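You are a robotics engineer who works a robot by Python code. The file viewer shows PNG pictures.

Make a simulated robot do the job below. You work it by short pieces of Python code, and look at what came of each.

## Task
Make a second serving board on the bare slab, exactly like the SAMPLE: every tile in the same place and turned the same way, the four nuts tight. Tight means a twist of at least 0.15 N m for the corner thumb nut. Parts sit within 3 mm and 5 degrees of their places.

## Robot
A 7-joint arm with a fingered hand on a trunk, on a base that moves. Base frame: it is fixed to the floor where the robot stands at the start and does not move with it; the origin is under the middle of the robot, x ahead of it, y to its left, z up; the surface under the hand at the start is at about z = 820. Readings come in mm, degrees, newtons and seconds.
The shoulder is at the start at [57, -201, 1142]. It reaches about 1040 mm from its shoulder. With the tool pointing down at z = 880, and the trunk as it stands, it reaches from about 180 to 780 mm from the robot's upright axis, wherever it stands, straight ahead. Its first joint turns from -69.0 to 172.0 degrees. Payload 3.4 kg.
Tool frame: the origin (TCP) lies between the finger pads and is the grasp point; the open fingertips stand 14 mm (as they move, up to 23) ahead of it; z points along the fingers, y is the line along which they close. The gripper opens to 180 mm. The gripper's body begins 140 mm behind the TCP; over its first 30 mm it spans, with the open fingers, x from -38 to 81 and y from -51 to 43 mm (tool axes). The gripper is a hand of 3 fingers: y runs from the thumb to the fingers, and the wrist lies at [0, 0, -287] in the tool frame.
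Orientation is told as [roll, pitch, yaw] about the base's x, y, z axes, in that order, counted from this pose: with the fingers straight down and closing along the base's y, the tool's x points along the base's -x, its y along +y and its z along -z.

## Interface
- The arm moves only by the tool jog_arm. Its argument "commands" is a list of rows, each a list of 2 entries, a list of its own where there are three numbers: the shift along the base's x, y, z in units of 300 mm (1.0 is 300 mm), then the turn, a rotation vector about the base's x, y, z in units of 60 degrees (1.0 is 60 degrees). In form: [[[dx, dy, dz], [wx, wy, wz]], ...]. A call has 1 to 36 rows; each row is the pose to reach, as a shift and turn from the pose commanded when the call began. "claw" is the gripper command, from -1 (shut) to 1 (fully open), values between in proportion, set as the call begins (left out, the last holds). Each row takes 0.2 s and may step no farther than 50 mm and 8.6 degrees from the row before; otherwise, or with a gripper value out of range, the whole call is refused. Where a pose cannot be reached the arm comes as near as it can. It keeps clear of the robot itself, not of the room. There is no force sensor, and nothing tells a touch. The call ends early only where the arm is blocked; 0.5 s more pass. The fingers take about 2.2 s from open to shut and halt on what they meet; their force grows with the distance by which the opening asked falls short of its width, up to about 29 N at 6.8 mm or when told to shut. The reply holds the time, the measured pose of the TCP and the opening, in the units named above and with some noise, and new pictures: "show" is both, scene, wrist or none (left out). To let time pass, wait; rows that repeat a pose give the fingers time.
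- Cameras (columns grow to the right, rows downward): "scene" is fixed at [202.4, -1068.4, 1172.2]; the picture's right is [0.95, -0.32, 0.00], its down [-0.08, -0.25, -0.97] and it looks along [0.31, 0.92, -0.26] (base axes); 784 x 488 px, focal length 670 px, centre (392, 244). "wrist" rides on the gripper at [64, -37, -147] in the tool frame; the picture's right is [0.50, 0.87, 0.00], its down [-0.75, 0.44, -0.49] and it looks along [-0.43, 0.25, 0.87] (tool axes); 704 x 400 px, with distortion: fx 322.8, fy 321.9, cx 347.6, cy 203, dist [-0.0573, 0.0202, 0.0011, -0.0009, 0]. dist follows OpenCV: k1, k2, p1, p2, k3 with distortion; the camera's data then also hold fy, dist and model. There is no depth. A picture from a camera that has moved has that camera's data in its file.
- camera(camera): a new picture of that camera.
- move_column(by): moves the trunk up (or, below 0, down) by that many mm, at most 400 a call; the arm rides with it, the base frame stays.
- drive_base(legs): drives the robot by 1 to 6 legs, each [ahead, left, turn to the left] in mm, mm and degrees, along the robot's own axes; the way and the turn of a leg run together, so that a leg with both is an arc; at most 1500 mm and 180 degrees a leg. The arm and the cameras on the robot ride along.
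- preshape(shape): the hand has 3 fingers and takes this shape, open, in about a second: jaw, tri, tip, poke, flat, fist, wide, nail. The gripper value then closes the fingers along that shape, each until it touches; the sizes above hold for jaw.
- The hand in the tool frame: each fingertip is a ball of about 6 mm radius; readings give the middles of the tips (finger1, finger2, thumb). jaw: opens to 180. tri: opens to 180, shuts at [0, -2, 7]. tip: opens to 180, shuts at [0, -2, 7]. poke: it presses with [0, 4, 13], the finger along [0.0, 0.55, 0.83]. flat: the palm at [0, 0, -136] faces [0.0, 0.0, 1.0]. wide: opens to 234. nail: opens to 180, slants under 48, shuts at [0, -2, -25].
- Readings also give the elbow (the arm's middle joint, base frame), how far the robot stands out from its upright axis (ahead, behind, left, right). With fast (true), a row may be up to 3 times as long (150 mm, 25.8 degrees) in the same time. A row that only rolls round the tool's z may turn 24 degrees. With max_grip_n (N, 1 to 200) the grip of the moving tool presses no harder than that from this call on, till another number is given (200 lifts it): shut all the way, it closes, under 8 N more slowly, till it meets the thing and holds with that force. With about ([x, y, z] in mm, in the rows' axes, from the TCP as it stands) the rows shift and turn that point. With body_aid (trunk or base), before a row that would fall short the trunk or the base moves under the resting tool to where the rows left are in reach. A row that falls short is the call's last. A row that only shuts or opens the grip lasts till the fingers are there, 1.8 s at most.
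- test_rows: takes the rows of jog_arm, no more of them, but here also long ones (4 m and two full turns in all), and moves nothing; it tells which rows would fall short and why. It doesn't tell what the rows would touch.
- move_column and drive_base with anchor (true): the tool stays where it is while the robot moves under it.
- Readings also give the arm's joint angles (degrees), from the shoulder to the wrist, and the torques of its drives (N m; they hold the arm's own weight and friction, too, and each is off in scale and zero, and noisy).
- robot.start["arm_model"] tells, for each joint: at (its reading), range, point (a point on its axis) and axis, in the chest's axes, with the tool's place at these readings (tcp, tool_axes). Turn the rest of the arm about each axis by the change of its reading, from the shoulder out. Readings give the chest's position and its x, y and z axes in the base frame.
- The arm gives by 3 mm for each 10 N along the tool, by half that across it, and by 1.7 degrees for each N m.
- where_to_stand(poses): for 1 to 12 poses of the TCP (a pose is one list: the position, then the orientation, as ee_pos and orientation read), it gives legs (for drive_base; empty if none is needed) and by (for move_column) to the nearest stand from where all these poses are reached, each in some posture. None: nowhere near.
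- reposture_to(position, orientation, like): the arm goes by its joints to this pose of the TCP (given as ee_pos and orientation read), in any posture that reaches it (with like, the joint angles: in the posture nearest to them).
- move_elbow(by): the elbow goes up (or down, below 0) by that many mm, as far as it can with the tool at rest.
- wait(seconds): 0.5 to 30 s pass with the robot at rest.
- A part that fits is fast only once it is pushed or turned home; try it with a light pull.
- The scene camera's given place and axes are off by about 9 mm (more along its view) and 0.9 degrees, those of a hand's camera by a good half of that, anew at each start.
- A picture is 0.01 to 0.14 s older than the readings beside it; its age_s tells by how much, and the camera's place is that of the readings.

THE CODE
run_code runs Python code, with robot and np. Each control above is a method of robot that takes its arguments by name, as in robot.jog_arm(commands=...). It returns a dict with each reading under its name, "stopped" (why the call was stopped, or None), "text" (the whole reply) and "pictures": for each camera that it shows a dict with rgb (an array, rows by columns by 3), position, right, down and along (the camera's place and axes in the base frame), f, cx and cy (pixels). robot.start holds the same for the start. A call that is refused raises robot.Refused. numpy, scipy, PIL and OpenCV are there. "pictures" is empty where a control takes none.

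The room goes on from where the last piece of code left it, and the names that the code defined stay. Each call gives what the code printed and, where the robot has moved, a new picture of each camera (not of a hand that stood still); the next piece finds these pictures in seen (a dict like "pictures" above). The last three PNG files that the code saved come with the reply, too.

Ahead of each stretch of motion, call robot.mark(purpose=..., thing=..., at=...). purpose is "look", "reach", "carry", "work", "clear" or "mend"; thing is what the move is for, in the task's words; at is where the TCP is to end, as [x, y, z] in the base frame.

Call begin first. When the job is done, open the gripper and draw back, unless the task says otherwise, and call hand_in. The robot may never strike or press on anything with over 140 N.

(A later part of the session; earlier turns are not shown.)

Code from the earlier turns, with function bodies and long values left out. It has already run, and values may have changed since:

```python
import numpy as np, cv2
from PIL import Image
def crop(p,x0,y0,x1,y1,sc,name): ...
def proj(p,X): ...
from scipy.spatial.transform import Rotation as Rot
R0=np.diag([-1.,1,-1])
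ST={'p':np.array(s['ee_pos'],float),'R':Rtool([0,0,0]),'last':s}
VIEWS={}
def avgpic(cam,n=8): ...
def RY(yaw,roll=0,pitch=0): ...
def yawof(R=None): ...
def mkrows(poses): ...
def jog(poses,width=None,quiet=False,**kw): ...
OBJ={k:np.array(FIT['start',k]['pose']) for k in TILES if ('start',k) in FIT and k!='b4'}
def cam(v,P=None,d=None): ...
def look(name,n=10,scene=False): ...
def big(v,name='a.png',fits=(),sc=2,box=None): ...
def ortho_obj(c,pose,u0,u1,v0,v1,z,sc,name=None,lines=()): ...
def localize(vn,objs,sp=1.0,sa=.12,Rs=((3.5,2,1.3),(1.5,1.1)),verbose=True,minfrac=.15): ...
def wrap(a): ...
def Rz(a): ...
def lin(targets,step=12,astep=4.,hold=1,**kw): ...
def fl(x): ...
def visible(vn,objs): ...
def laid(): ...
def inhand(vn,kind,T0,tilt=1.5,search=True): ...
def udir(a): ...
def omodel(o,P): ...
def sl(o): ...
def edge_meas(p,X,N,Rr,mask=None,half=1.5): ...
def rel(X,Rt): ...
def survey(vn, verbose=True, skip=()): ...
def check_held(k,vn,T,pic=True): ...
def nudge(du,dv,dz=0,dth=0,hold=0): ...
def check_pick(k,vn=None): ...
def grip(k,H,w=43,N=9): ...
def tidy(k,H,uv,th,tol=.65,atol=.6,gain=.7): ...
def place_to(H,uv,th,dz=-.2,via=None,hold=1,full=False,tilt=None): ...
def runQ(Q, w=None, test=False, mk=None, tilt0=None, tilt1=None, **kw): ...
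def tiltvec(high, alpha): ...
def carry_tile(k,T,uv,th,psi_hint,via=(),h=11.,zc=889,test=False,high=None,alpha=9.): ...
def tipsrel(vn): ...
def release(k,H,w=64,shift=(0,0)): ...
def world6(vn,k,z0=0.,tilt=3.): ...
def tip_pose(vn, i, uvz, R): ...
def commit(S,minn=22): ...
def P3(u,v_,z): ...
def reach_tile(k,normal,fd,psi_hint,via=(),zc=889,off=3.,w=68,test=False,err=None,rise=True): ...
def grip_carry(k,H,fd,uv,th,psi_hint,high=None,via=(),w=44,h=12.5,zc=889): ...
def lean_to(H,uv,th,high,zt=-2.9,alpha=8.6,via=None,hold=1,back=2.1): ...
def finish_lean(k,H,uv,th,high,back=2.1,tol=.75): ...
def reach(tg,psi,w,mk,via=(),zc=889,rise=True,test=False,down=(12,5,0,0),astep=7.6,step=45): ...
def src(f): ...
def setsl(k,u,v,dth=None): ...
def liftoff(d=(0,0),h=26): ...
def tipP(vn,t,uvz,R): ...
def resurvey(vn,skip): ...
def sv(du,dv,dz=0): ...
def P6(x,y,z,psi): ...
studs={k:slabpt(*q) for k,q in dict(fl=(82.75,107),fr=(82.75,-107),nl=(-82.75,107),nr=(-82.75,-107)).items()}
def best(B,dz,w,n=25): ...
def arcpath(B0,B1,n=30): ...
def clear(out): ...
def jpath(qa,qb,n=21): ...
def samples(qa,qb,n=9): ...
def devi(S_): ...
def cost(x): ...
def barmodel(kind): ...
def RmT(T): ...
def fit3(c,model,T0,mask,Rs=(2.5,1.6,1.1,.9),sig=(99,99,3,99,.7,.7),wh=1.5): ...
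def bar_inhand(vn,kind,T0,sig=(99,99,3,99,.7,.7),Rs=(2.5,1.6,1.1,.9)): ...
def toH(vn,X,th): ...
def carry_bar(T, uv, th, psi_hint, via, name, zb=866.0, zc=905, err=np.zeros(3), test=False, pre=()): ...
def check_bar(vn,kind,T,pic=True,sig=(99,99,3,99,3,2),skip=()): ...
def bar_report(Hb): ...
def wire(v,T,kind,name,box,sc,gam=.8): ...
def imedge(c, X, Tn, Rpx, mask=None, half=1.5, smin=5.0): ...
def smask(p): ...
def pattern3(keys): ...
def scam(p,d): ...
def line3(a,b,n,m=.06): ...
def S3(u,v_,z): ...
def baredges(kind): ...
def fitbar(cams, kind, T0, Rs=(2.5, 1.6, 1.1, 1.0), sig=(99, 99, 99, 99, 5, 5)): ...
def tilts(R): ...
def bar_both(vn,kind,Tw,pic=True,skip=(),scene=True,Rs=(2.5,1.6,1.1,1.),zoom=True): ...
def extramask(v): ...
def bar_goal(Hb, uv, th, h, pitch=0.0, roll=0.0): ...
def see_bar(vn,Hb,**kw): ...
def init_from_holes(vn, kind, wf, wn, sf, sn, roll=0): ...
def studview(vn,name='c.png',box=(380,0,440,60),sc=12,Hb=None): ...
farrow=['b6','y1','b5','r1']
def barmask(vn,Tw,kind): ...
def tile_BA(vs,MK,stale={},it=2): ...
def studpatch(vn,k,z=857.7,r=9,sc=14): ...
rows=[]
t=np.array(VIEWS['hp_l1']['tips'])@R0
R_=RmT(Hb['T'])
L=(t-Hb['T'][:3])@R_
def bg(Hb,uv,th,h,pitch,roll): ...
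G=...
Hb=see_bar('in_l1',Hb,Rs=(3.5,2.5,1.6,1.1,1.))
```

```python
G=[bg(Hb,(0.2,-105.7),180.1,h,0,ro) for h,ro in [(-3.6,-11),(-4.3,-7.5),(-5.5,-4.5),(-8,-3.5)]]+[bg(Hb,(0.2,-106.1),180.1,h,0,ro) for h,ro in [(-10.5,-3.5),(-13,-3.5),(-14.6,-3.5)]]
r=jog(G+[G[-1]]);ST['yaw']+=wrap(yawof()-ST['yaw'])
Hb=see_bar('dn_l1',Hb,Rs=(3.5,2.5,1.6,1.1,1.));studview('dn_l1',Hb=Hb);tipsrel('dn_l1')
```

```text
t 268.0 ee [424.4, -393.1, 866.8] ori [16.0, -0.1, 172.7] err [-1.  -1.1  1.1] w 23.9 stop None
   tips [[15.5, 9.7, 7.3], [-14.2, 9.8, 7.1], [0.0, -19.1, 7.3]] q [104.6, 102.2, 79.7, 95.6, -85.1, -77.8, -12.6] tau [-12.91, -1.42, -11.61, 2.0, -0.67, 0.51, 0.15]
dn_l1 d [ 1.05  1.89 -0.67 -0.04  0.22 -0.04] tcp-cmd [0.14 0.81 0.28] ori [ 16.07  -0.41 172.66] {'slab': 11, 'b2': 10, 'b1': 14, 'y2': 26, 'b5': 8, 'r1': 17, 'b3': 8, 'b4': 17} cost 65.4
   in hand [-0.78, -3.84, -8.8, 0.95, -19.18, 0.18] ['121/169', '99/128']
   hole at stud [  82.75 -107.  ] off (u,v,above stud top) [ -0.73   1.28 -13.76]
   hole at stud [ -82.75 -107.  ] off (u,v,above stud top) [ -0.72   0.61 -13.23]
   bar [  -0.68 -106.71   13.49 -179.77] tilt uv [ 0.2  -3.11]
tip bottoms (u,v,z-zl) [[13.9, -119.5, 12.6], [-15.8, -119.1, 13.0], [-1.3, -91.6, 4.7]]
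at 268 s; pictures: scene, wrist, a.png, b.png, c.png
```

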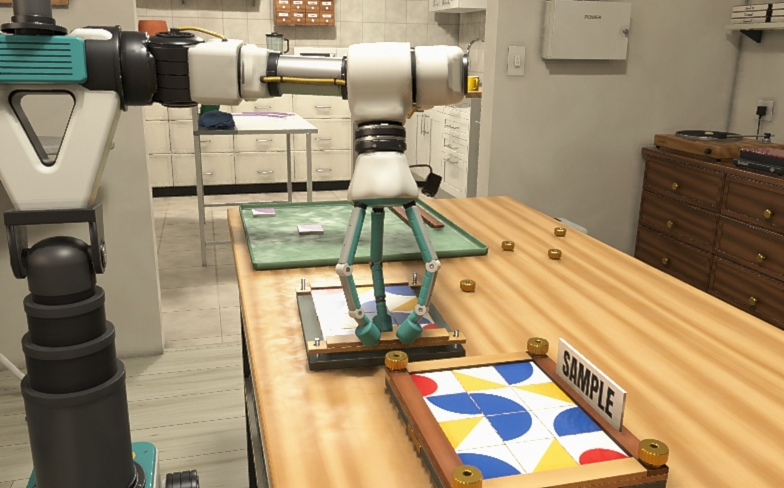

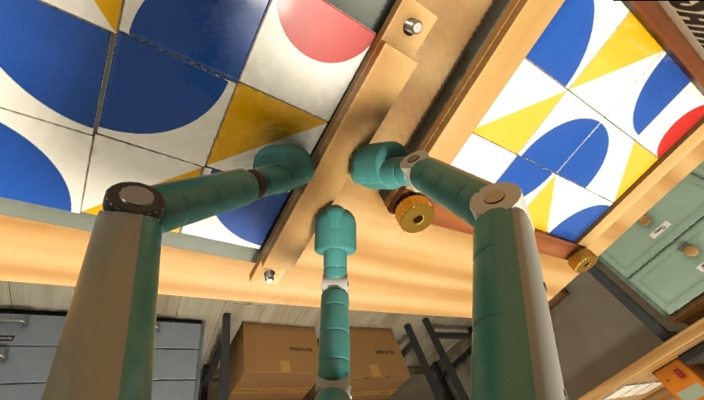

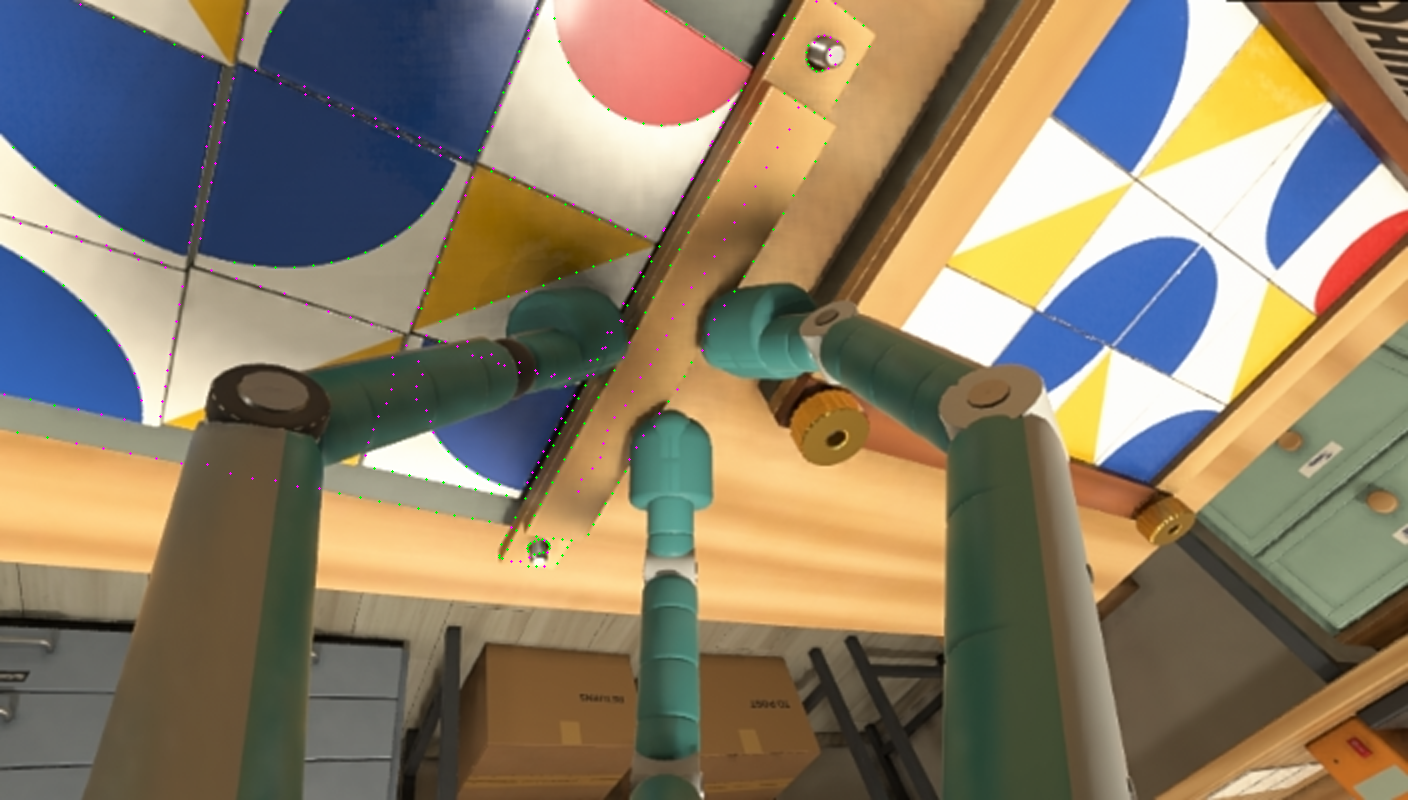

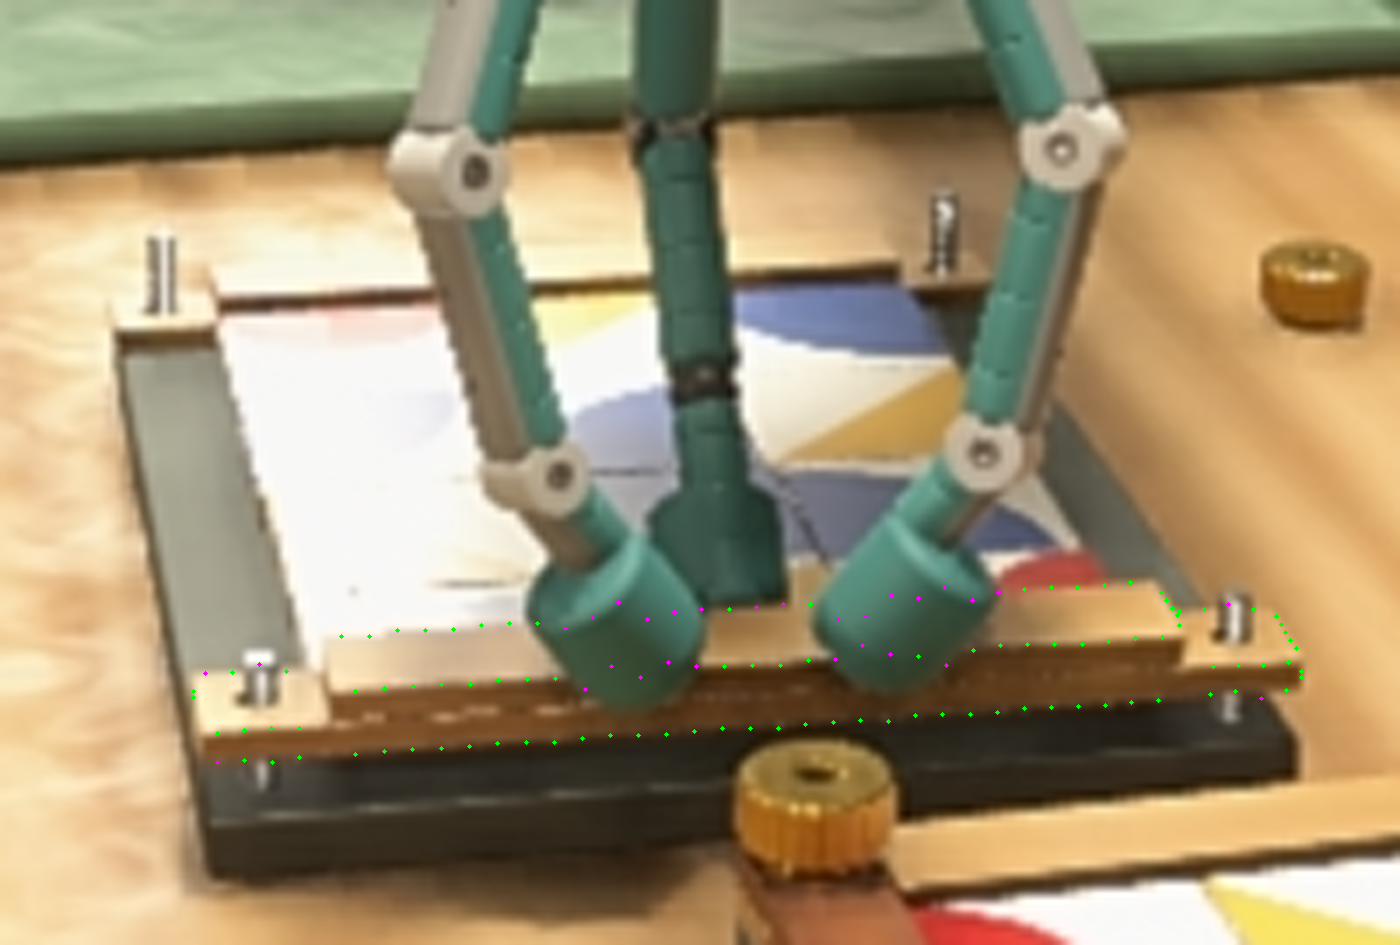

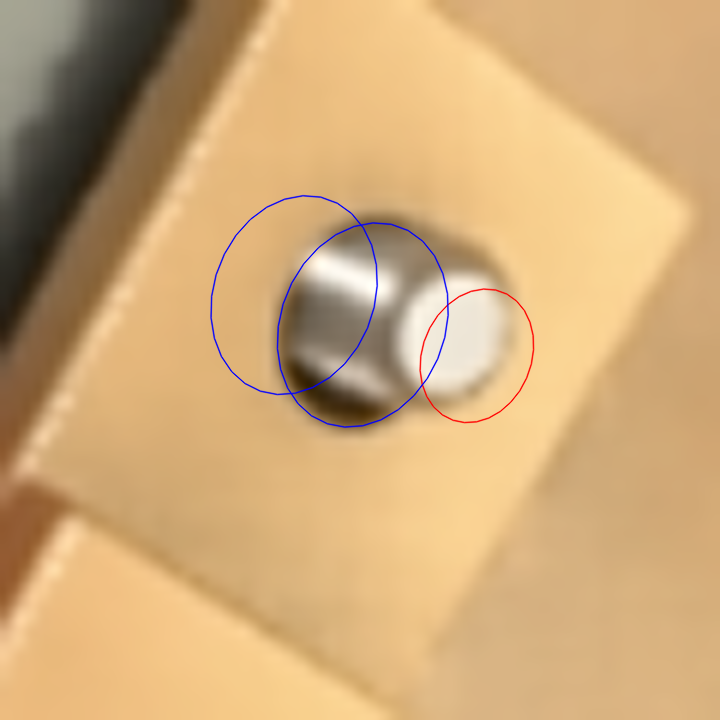

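```python
ims=[]
for vn in ['hp_l1','in_l1','push3','hp_l2']:
    c=cam(VIEWS[vn])
    a=ortho_obj(c,OBJ['slab'],10,75,-104,-88,843,12,None,[((10,-97),(75,-97))]);b=ortho_obj(c,OBJ['slab'],75,91,-115,-99,857.7,12,None,[((75,-107),(91,-107)),((82.75,-115),(82.75,-99))])
    ims.append(np.vstack([b,np.clip(255*(a/255.)**.7,0,255).astype(np.uint8)]))
Image.fromarray(np.hstack(ims)).save('a.png')
ims=[]
for vn in ['hp_l1','in_l1']:
    c=cam(VIEWS[vn]);a=ortho_obj(c,OBJ['slab'],-80,30,-104,-88,843,9,None,[((-80,-97),(30,-97))]);ims.append(np.clip(255*(a/255.)**.7,0,255).astype(np.uint8))
Image.fromarray(np.hstack(ims)).save('b.png')
```

```text
at 268 s; pictures: a.png, b.png
```

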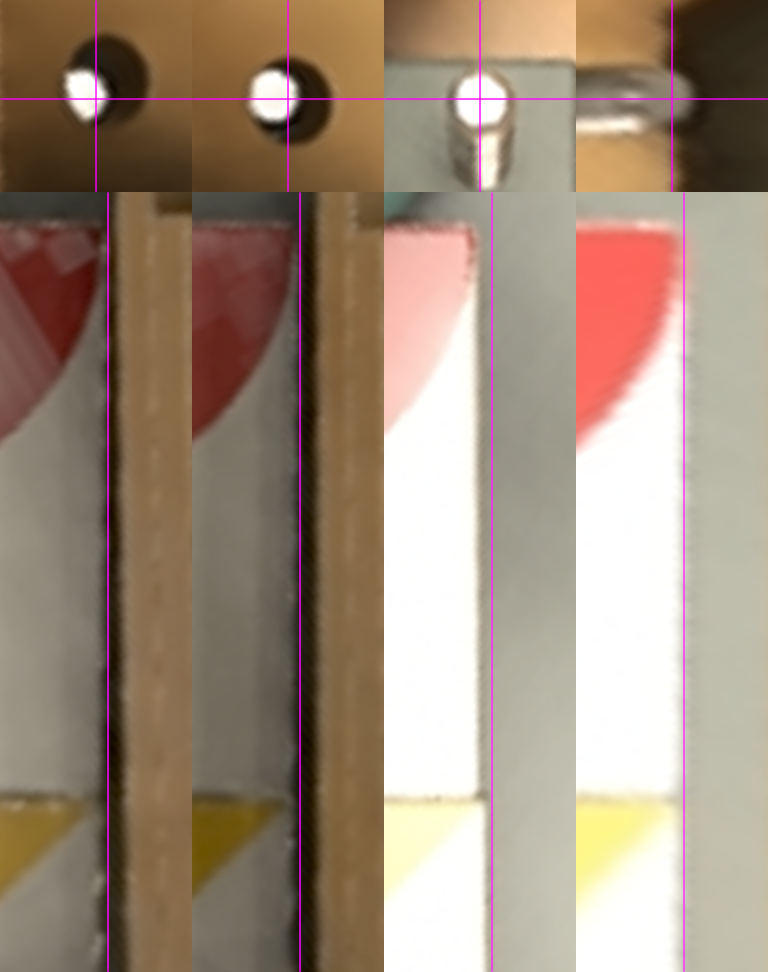

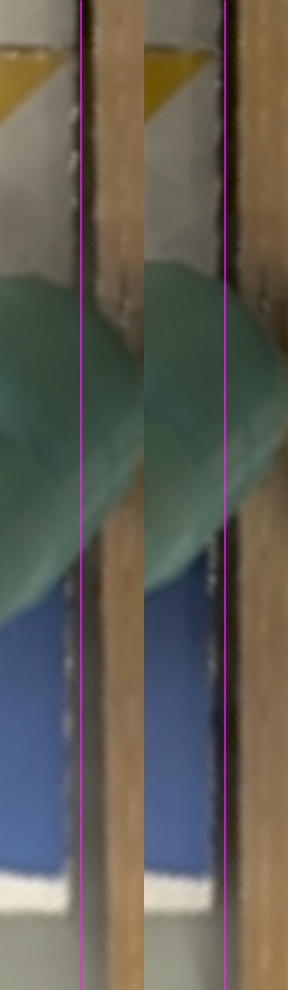

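```python
p0=ST['p'].copy();R1=ST['R'];R2=Rz(-.25)@R1
r=jog([(p0+sv(.5,-1.5,0),R2),(p0+sv(.5,-1.5,-1.2),R2),(p0+sv(.5,-1.5,-2.4),R2),(p0+sv(.5,-1.5,-3.5),R2),(p0+sv(.5,-1.5,-3.5),R2)]);ST['yaw']+=wrap(yawof()-ST['yaw'])
Hb=see_bar('dn_l1b',Hb,Rs=(3.5,2.5,1.6,1.1,1.));tipsrel('dn_l1b')
```

```text
t 269.8 ee [425.2, -392.0, 862.5] ori [16.0, -0.1, 172.7] err [-0.5  1.6  0.3] w 23.9 stop None
   tips [[15.5, 9.7, 7.3], [-15.4, 10.3, 6.6], [0.2, -17.8, 6.4]] q [105.0, 102.1, 79.9, 95.5, -85.1, -77.1, -12.3] tau [-12.11, -1.11, -10.58, 0.27, -0.45, 0.19, -0.04]
dn_l1b d [ 1.82  0.44 -1.27  0.04  0.23 -0.1 ] tcp-cmd [ 1.44  1.89 -1.  ] ori [ 16.    -0.36 172.59] {'slab': 11, 'b2': 10, 'b1': 14, 'y2': 24, 'b5': 8, 'r1': 18, 'b4': 19} cost 52.9
   in hand [-0.34, -2.95, -7.52, 0.7, -24.53, 0.93] ['109/164', '97/128']
   hole at stud [  82.75 -107.  ] off (u,v,above stud top) [  0.67   1.48 -15.76]
   hole at stud [ -82.75 -107.  ] off (u,v,above stud top) [  0.68   1.14 -17.62]
   bar [   0.55 -107.47   10.18 -179.88] tilt uv [-0.62 -8.5 ]
tip bottoms (u,v,z-zl) [[15.6, -119.8, 7.8], [-15.3, -119.7, 8.8], [0.6, -92.9, 1.2]]
at 270 s; pictures: scene, wrist, a.png, b.png
```

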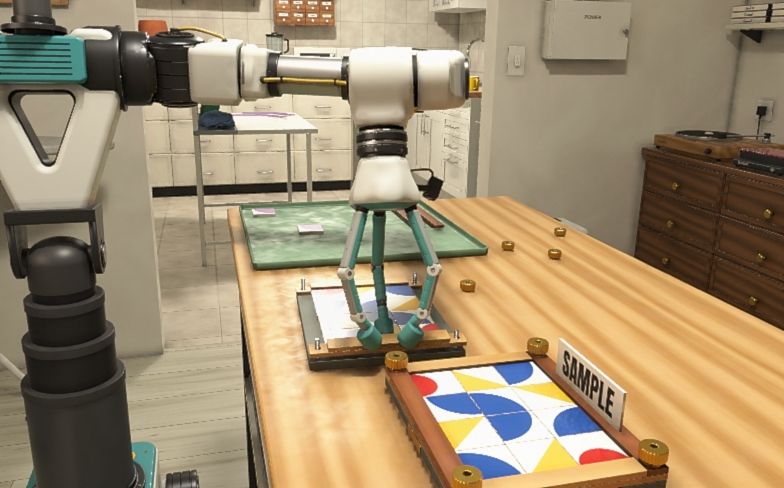

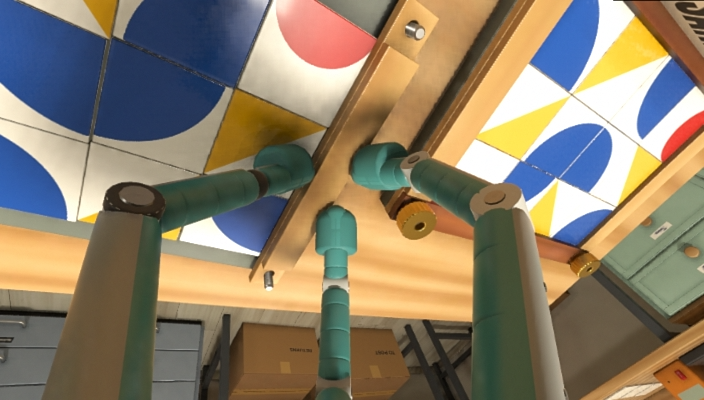

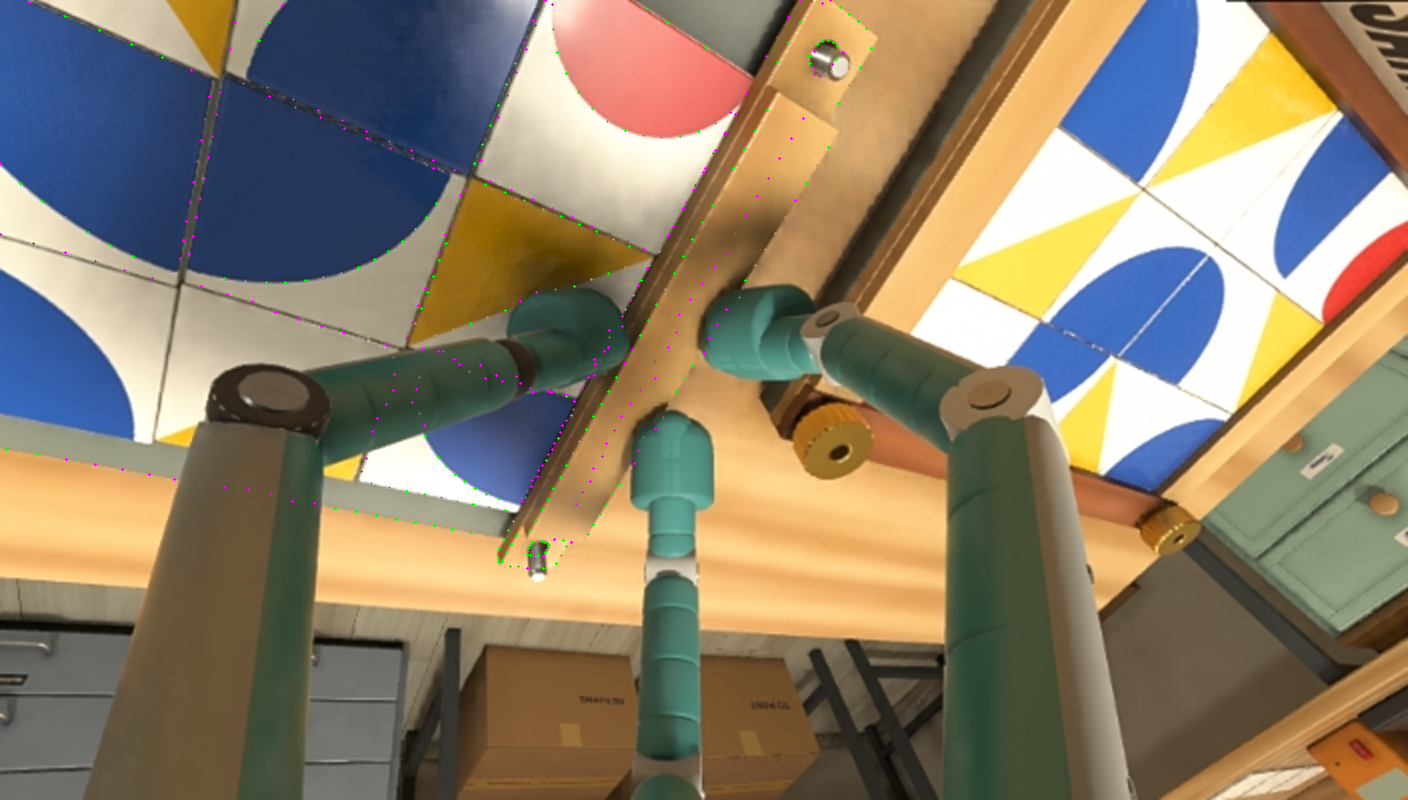

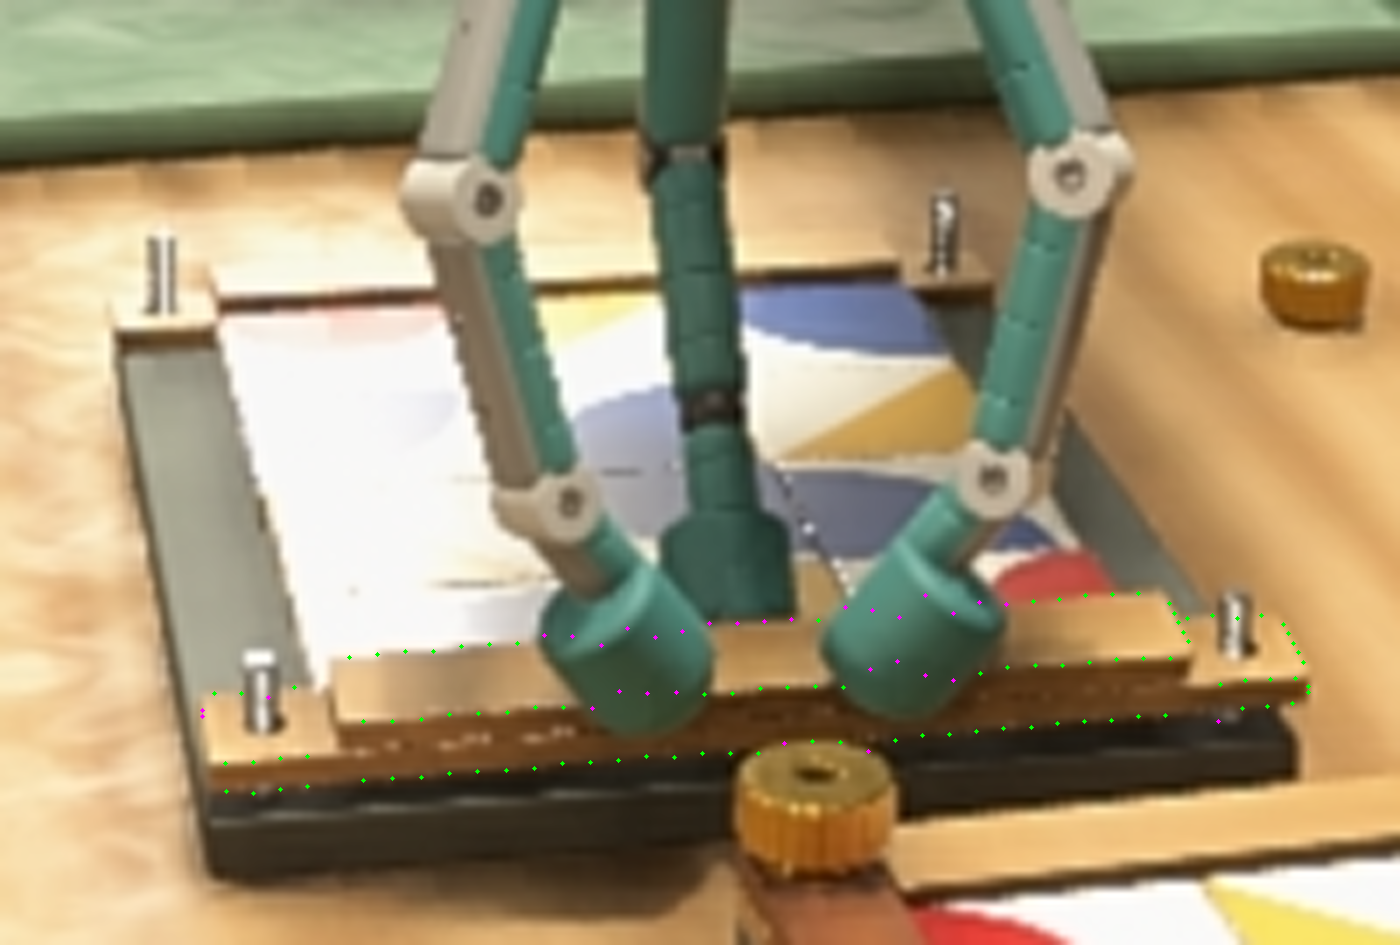

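```python
robot.mark(purpose='mend',thing='light frame bar',at=fl(ST['p']))
G=[bg(Hb,(0.3,vv),180.1,h,0,ro) for vv,h,ro in [(-105.8,-14.3,-7.5),(-106.0,-12.8,-3.5),(-106.3,-12.2,0.5),(-106.6,-12.2,4.5),(-106.7,-12.4,5.5),(-106.7,-13.6,5.5),(-106.7,-14.8,5.5),(-106.7,-15.7,5.5)]]
print(robot.test_rows(commands=mkrows(G))['text'][:80],[(g[0]-ST['p']).round(1).tolist() for g in G])
r=jog(G+[G[-1]]);ST['yaw']+=wrap(yawof()-ST['yaw'])
Hb=see_bar('dn_l1c',Hb,Rs=(3.5,2.5,1.6,1.1,1.));tipsrel('dn_l1c')
```

```text
every row is in reach
fingertips at the last pose, as now bent (base frame): [[4 [[-0.1, 0.3, 2.4], [0.0, 1.5, 4.0], [0.1, 2.6, 4.6], [0.3, 3.6, 4.6], [0.3, 3.9, 4.3], [0.3, 3.9, 3.1], [0.3, 3.9, 1.9], [0.3, 3.9, 1.0]]
t 272.1 ee [426.3, -388.2, 863.5] ori [30.0, -0.3, 172.4] err [0.3 1.5 0.3] w 24.5 stop None
   tips [[17.2, 8.9, 7.8], [-15.8, 10.3, 6.9], [0.2, -17.8, 6.4]] q [108.5, 92.2, 80.6, 106.3, -81.8, -59.3, -15.0] tau [-8.79, -2.4, -10.76, 1.22, -0.57, 0.43, 0.05]
dn_l1c d [ 0.99  0.47 -0.47  0.04  0.36 -0.19] tcp-cmd [ 1.28  1.93 -0.32] ori [ 29.95  -0.73 172.27] {'slab': 10, 'b1': 14, 'y2': 21, 'b5': 10, 'r1': 19, 'b4': 20} cost 54.0
   in hand [-0.45, -2.21, -10.56, 0.56, -40.36, 1.6] ['106/161', '99/128']
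   hole at stud [  82.75 -107.  ] off (u,v,above stud top) [  0.32   1.76 -16.05]
   hole at stud [ -82.75 -107.  ] off (u,v,above stud top) [  0.33   1.23 -18.22]
   bar [   0.18 -107.67    9.67 -179.82] tilt uv [ -0.7  -10.35]
tip bottoms (u,v,z-zl) [[16.9, -116.3, 11.4], [-16.1, -116.4, 13.3], [0.2, -92.1, -0.5]]
at 272 s; pictures: scene, wrist, a.png, b.png
```

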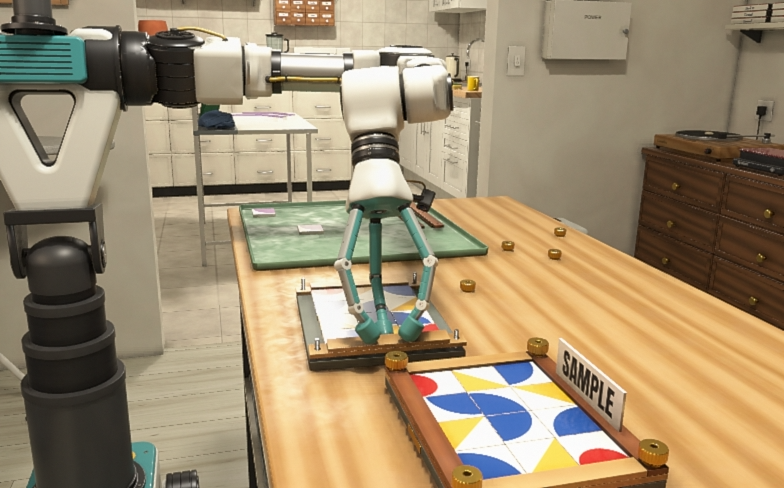

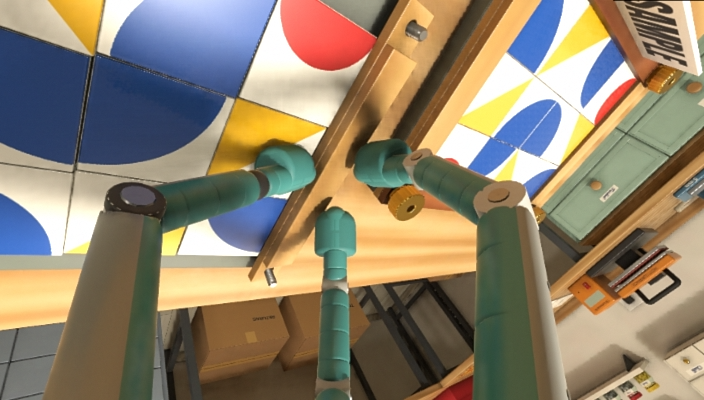

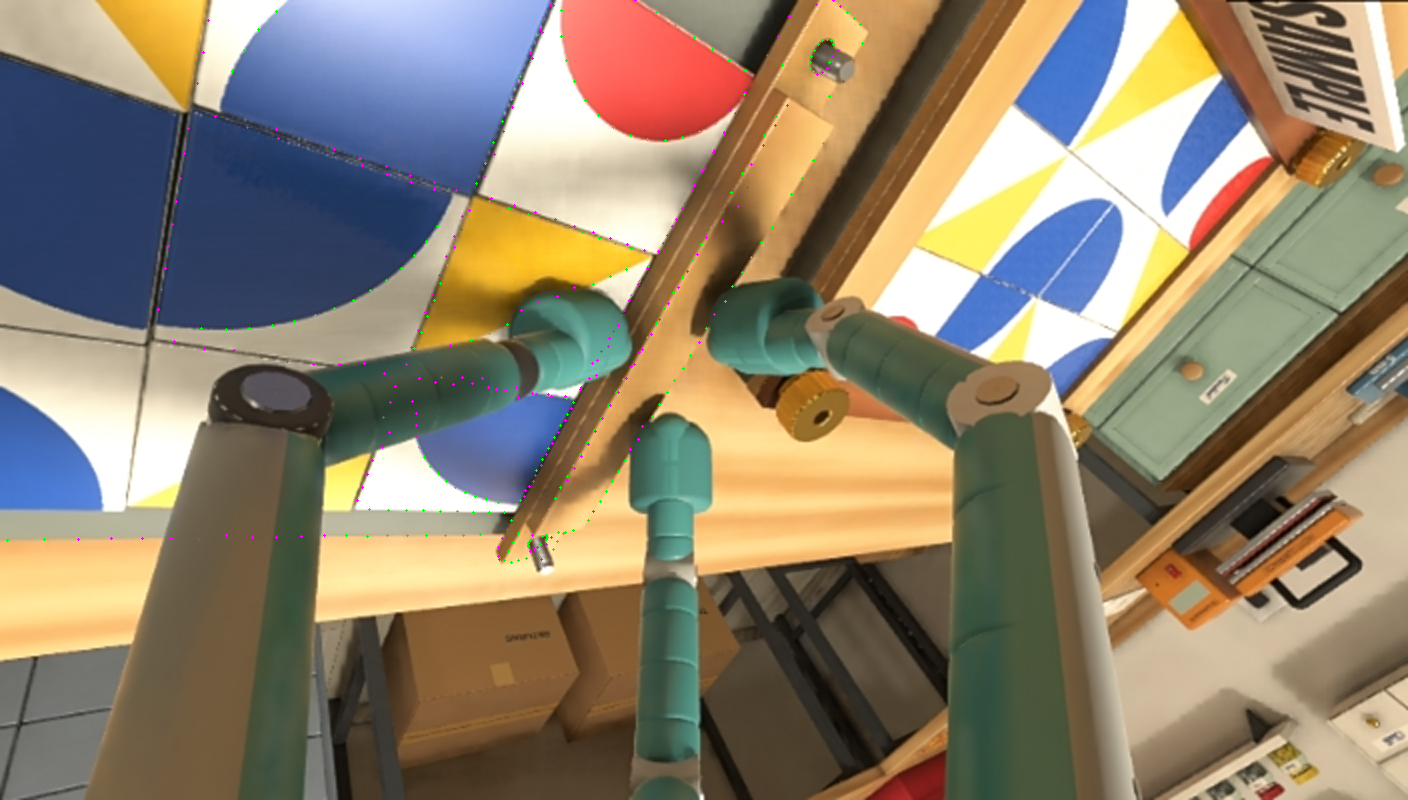

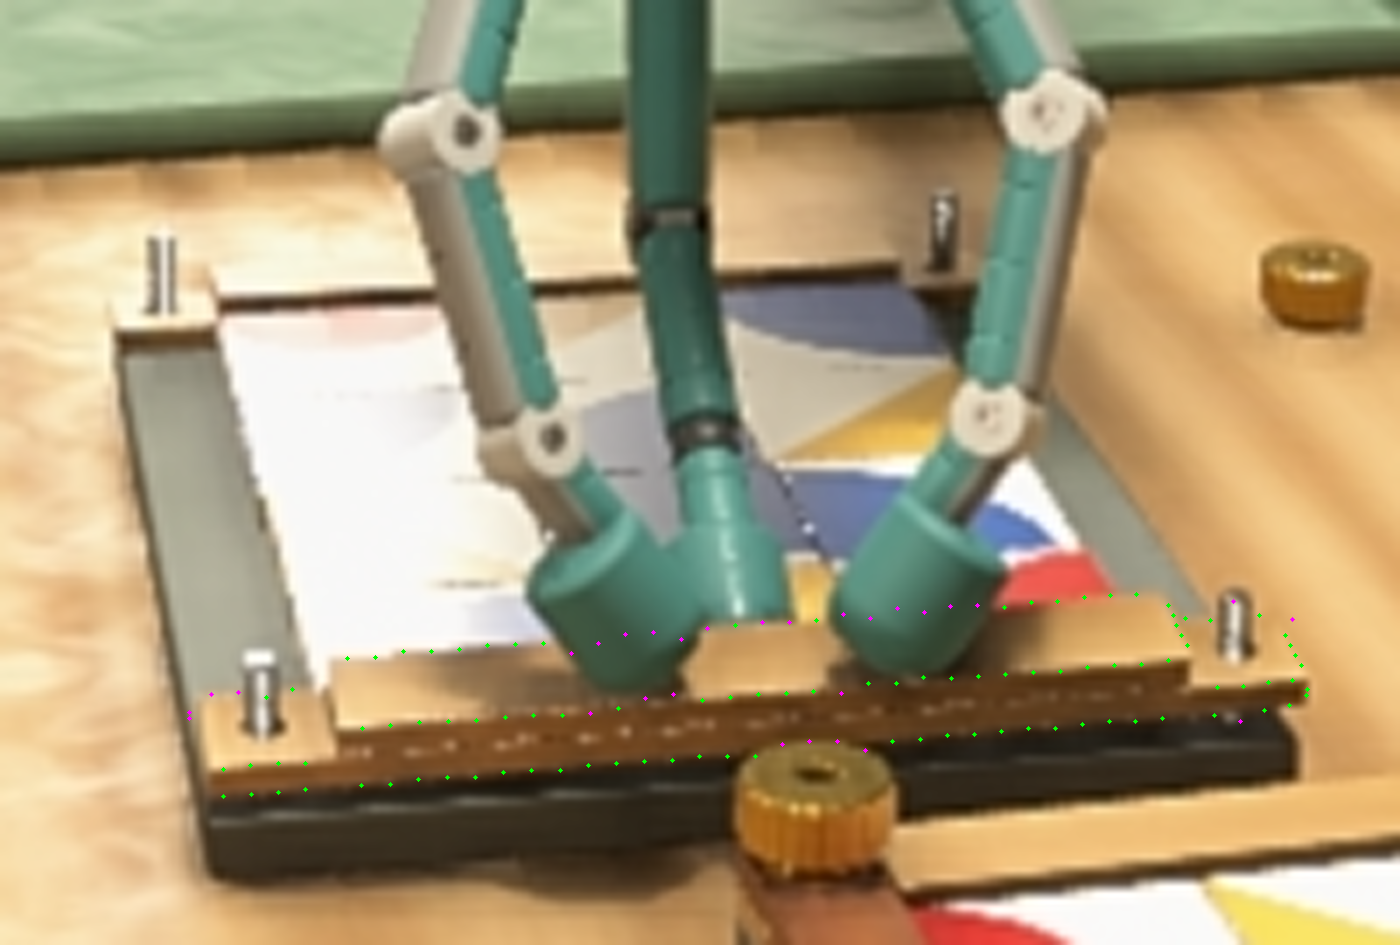

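```python
robot.mark(purpose='mend',thing='tiles',at=fl(ST['p']+sv(49,5,4)))
p0=ST['p'].copy();R1=ST['R']
r=jog([(p0+sv(0,.5,5),R1),(p0+sv(6,2,12),R1)],quiet=True)
t=np.array([0,-28.75,7.]);Rp=Rot.from_rotvec(tiltvec(-90,24)).as_matrix()@RY(ST['yaw'])
tg=[tipP('dn_l1c',t,q,Rp) for q in [(46,-76,6),(47,-76,1.5),(47,-76,-3.0)]]
r=lin(tg,step=14,astep=3,hold=1,width=45,max_grip_n=200)
v=look('drag0',12);v['scene']=avgpic('scene',8);v['mask']|=extramask(v)|barmask('drag0',Hb['Tw'],'l');F,S=survey('drag0');tipsrel('drag0');big(v,fits=list(S.values()))
```

```text
t 275.0 ee [472.5, -388.6, 867.3] ori [23.7, 0.2, 172.4] err [-0.3  1.6  2.9] w 43.7 stop None
   tips [[25.0, 15.2, 6.9], [-25.5, 14.3, 6.6], [0.2, -27.7, 6.4]] q [107.5, 93.8, 79.7, 97.4, -86.3, -66.7, -6.1] tau [-8.19, -0.42, -9.05, 0.55, -0.04, 0.21, 0.01]
drag0 d [ 0.51  0.21 -2.27  0.18  0.01 -0.25] tcp-cmd [0.28 1.5  0.27] ori [ 23.54   0.19 172.19] {'slab': 11, 'b2': 8, 'y2': 21, 'y1': 21, 'b5': 18, 'r1': 14, 'y3': 13, 'b4': 30} cost 143.5
    y2 [0.7, -71.8, -0.6] n21 | y1 [47.3, 22.9, -1.3] n21 | b5 [48.3, -24.9, -1.2] n18 | b4 [-47.5, -71.8, -0.2] n30
tip bottoms (u,v,z-zl) [[70.1, -117.2, 15.5], [19.7, -115.1, 15.2], [46.2, -77.1, -1.3]]
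at 275 s; pictures: scene, wrist, a.png
```

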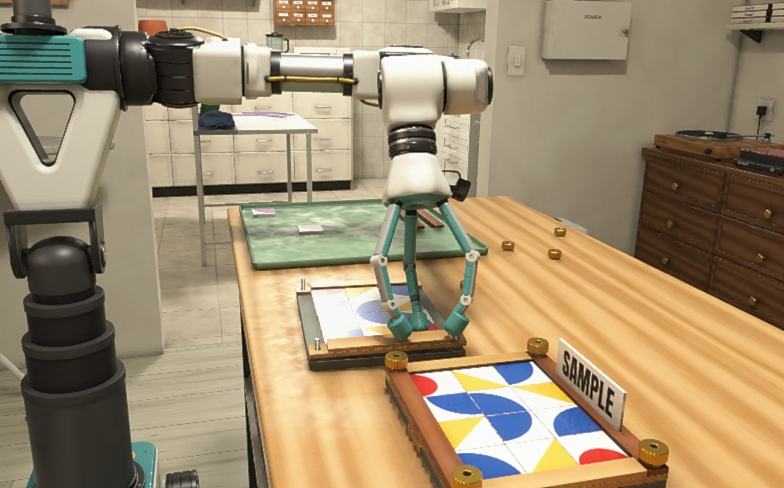

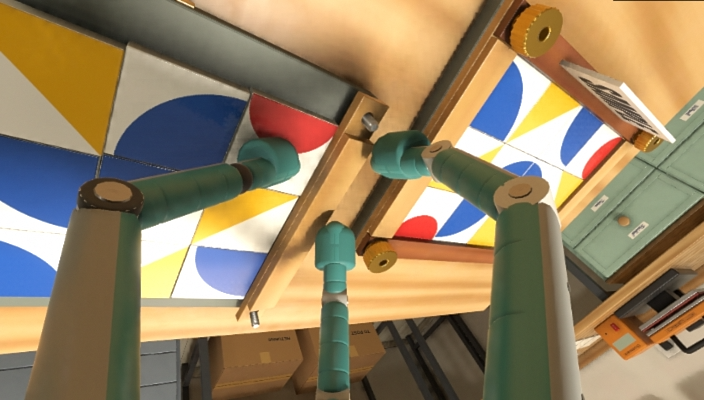

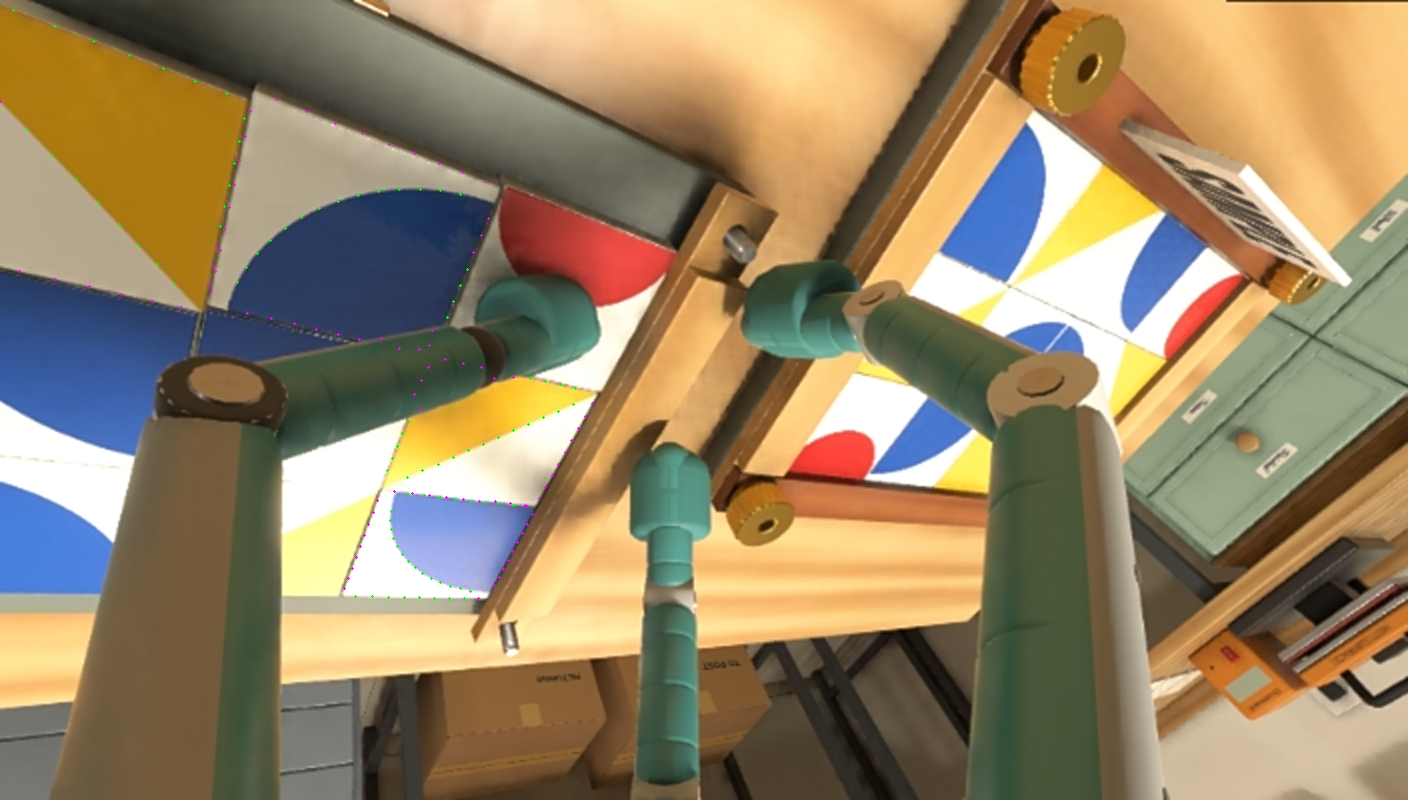

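```python
p0=ST['p'].copy();R1=ST['R']
r=jog([(p0+sv(0,d,0),R1) for d in (1,2,3,3)])
v=look('drag1',12);v['scene']=avgpic('scene',8);v['mask']|=extramask(v)|barmask('drag1',Hb['Tw'],'l');F,S=survey('drag1',skip=farrow);tipsrel('drag1');big(v,fits=list(S.values()))
crop(v['scene'],280,245,480,380,7,'b.png')
```

```text
t 276.2 ee [471.4, -387.5, 867.6] ori [23.9, 0.3, 172.5] err [-1.7 -0.3  3.2] w 44.1 stop None
   tips [[25.0, 15.2, 6.9], [-25.5, 14.3, 6.6], [-0.5, -27.9, 6.5]] q [107.5, 93.5, 79.6, 97.8, -86.3, -66.5, -6.1] tau [-7.82, -3.05, -9.23, 1.02, -0.31, -0.71, 0.13]
drag1 d [ 0.6   0.19 -1.69  0.22 -0.03 -0.38] tcp-cmd [-0.82 -0.28  1.37] ori [ 23.7    0.3  172.08] {'slab': 11, 'b2': 9, 'y2': 22, 'y3': 14, 'b4': 30} cost 80.0
    y2 [0.5, -71.8, -0.7] n22 | y1 [47.1, 22.8, -1.3] n22 | b5 [47.9, -24.9, -1.1] n18 | r1 [48.5, -72.9, -0.8] n15 | b4 [-47.5, -71.6, -0.2] n30
tip bottoms (u,v,z-zl) [[69.2, -116.1, 16.7], [18.7, -114.0, 16.3], [44.7, -75.9, -0.4]]
at 277 s; pictures: scene, wrist, a.png, b.png
```

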